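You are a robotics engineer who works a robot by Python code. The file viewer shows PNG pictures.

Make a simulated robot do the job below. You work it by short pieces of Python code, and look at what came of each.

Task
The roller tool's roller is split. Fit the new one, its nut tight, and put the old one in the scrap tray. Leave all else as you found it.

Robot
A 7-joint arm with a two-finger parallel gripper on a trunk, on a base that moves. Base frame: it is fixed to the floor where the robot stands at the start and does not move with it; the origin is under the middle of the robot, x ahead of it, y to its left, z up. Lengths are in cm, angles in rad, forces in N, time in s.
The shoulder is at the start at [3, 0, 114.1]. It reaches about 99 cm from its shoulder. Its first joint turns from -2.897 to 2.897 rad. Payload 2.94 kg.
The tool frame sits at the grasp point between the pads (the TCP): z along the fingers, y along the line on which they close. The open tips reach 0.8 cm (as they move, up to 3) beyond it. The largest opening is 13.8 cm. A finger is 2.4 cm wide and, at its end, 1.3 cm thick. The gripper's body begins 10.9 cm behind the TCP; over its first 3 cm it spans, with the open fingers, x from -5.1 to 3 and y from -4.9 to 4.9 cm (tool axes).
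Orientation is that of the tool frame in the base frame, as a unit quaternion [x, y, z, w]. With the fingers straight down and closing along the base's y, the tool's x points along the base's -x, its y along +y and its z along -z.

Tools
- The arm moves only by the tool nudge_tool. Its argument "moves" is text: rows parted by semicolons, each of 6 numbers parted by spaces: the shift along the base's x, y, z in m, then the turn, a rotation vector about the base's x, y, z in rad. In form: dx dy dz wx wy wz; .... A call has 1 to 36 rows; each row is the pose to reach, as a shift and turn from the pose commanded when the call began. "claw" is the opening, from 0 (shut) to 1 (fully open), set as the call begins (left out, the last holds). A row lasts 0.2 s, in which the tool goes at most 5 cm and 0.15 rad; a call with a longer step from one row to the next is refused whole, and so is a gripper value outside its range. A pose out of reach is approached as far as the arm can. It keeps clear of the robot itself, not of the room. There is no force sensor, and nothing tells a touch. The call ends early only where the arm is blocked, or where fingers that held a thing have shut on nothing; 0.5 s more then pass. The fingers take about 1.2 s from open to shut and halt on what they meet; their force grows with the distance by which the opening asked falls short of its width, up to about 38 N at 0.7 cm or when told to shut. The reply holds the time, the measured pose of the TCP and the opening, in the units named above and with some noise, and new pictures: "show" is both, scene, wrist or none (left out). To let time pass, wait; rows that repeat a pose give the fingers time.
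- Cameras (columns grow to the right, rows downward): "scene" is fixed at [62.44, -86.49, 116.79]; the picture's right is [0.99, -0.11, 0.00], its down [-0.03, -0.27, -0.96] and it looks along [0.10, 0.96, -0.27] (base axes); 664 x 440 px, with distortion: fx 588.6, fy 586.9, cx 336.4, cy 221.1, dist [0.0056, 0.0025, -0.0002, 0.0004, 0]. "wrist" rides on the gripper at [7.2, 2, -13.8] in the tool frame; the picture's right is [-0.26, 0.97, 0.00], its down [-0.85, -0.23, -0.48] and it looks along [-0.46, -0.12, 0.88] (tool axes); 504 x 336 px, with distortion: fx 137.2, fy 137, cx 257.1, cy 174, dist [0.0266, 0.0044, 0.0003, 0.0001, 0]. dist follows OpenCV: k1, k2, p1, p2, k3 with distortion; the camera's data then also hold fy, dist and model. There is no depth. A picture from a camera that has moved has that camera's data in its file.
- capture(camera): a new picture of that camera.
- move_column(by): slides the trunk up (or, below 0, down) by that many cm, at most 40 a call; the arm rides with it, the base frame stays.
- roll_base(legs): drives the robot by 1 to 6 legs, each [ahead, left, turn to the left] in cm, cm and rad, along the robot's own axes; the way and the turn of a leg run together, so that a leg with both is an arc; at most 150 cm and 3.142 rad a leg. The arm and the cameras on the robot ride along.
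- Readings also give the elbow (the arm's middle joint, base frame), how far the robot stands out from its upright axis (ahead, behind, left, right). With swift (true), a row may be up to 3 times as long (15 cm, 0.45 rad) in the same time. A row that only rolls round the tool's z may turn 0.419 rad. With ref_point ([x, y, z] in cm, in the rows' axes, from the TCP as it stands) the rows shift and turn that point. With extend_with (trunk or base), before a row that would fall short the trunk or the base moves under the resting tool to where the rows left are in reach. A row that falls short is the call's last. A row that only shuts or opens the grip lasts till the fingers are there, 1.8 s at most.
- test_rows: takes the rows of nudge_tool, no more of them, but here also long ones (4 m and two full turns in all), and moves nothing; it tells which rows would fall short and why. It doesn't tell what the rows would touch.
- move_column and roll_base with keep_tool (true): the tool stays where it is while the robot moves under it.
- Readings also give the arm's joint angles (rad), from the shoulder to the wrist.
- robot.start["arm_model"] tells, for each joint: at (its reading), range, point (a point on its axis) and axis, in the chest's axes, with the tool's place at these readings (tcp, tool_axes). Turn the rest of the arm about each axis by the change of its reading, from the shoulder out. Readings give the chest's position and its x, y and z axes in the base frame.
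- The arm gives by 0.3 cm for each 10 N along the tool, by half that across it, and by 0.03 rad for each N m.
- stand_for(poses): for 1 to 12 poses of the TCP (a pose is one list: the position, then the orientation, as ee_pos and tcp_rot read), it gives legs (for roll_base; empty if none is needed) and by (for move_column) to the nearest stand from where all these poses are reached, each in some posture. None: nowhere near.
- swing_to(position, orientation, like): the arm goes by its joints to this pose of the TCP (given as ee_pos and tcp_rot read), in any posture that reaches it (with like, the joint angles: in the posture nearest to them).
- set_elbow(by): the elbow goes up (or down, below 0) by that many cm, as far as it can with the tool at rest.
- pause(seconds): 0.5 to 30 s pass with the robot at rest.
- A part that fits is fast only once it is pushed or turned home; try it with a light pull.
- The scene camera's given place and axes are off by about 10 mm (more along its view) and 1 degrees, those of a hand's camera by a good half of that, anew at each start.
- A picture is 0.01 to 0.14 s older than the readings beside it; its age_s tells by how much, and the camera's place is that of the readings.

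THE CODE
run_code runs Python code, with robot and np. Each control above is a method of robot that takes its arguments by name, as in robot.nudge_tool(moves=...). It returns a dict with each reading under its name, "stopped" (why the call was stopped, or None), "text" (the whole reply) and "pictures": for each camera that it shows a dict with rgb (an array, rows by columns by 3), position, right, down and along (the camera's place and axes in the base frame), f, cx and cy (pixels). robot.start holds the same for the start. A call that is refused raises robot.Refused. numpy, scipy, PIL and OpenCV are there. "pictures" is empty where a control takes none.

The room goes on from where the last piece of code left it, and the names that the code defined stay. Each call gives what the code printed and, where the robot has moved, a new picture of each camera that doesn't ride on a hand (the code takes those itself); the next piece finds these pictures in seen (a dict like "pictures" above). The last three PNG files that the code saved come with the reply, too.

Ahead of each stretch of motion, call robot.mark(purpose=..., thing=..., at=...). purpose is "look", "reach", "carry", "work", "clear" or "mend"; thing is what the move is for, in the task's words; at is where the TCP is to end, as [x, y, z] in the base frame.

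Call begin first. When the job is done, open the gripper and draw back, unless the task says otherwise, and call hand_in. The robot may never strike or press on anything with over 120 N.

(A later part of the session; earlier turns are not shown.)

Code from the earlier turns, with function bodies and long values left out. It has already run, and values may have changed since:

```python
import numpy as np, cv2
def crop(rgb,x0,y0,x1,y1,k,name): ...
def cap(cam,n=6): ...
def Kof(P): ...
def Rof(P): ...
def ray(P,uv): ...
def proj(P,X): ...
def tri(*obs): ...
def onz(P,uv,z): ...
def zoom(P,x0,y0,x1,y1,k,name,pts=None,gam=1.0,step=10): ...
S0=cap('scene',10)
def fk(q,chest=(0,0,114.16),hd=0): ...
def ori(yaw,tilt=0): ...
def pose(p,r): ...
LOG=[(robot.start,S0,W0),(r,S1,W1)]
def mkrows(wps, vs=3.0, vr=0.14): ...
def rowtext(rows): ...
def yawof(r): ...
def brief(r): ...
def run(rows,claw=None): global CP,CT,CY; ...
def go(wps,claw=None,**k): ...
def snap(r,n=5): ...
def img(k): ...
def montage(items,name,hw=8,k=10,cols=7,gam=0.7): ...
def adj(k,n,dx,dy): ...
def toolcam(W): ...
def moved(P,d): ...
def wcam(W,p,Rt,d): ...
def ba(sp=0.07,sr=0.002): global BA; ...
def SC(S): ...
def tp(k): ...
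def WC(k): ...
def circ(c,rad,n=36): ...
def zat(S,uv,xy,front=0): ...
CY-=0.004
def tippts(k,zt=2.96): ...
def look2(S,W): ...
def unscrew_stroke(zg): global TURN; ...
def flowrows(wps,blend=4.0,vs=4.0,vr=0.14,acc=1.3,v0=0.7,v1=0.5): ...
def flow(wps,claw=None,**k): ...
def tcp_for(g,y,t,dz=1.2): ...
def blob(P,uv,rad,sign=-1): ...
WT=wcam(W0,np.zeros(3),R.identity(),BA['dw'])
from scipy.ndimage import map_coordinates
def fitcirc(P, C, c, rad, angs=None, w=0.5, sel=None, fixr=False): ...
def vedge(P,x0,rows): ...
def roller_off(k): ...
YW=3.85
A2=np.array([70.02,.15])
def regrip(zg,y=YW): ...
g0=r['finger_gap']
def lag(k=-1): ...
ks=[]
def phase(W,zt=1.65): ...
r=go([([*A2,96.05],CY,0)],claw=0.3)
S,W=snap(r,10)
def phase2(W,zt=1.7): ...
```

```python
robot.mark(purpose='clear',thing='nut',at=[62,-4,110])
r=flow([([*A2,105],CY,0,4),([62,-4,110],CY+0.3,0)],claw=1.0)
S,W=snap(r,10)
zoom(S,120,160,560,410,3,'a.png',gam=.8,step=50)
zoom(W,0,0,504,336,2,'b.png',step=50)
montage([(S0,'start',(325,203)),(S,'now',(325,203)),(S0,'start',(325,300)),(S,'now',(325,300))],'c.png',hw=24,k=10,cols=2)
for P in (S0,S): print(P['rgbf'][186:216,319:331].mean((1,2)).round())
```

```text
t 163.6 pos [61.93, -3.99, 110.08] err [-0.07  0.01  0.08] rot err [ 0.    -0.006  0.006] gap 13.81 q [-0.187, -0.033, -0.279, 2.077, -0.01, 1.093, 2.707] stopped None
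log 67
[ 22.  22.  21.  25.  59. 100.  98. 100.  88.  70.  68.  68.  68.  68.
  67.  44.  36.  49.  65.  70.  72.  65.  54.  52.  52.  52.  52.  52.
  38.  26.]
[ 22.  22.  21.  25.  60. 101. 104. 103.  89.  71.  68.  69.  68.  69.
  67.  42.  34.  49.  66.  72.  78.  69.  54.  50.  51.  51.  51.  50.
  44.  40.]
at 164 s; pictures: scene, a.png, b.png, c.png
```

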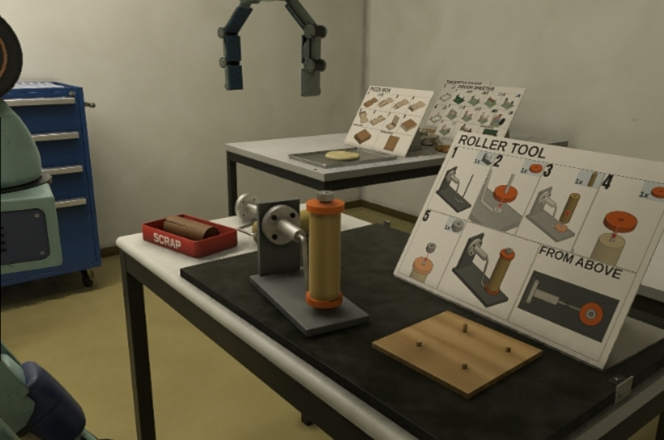

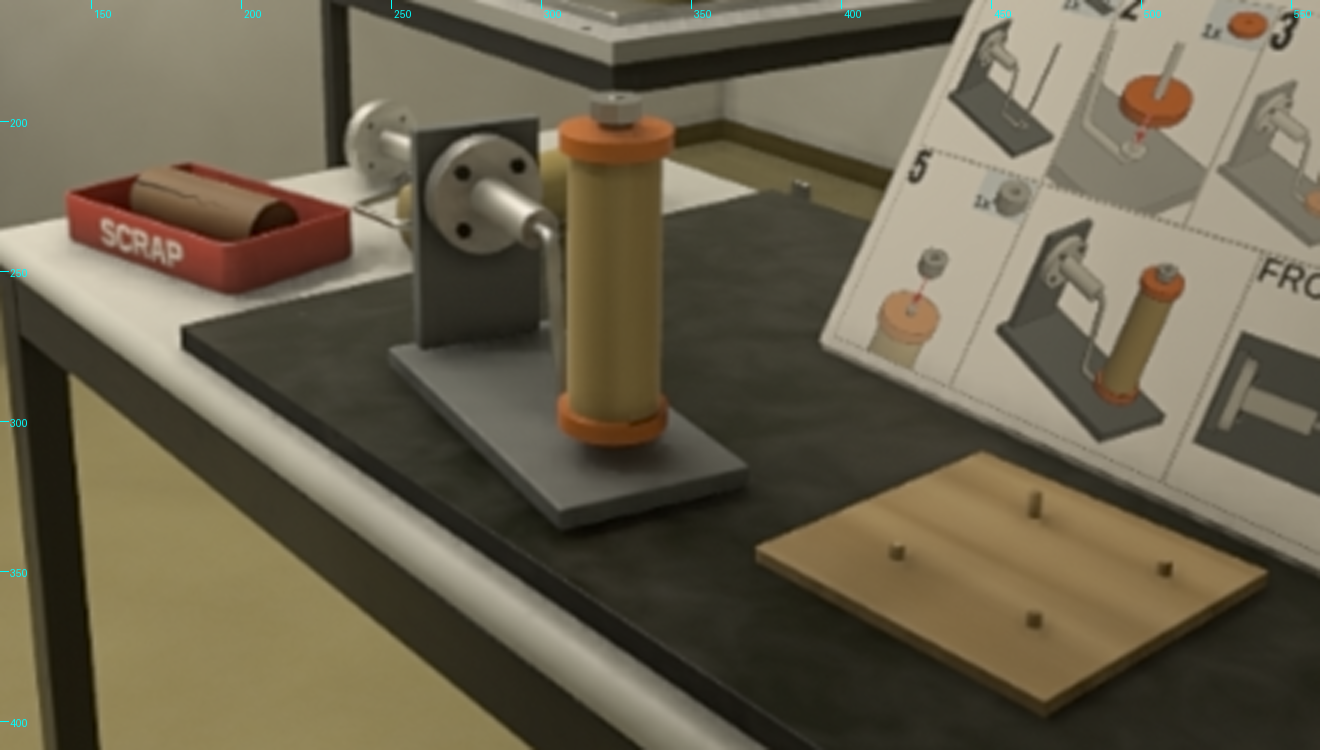

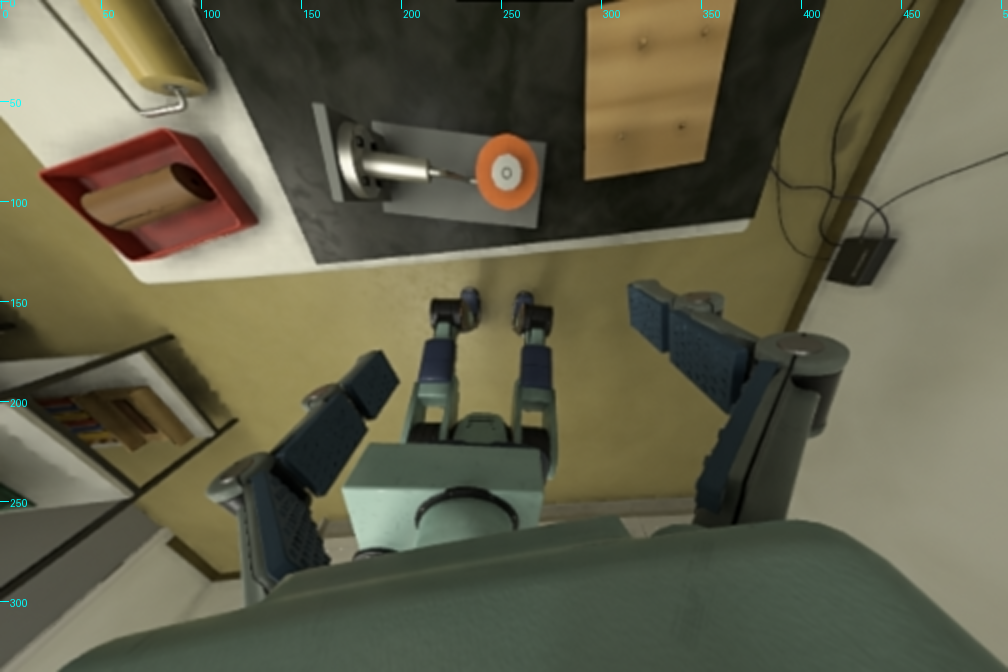

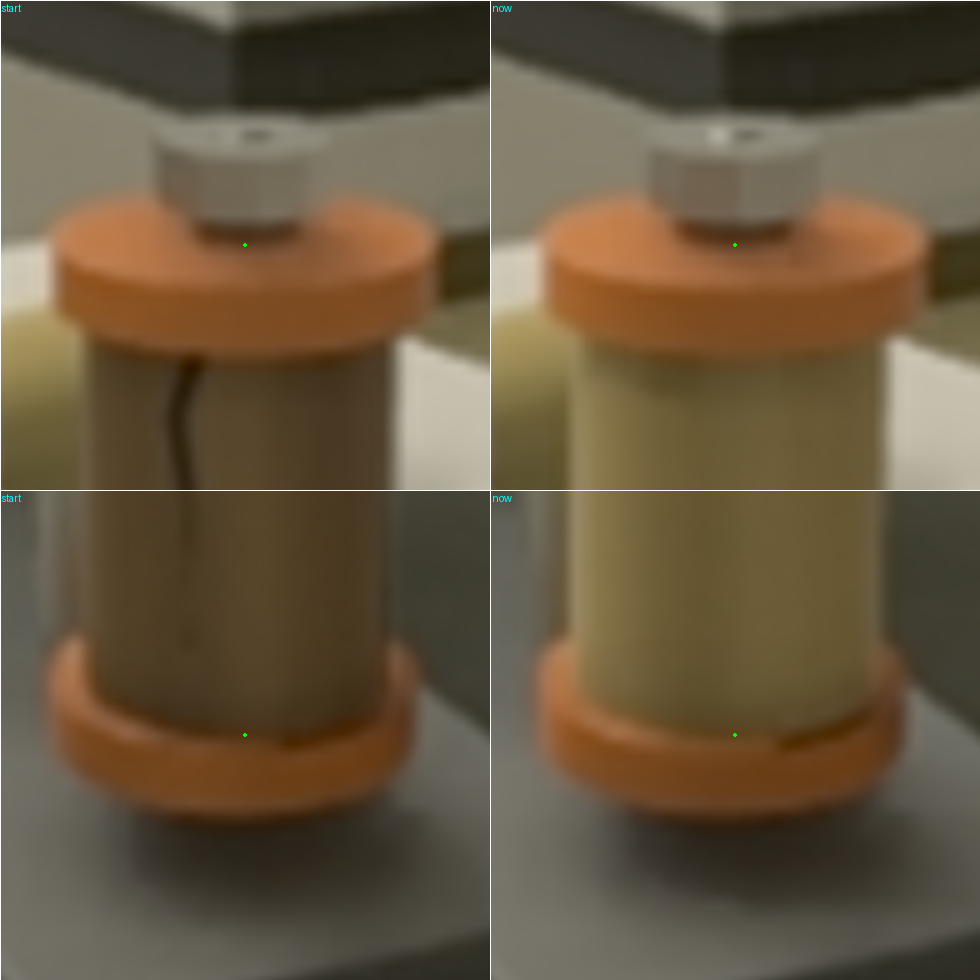

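Request:
hand_in()

```text
Handed in.
```

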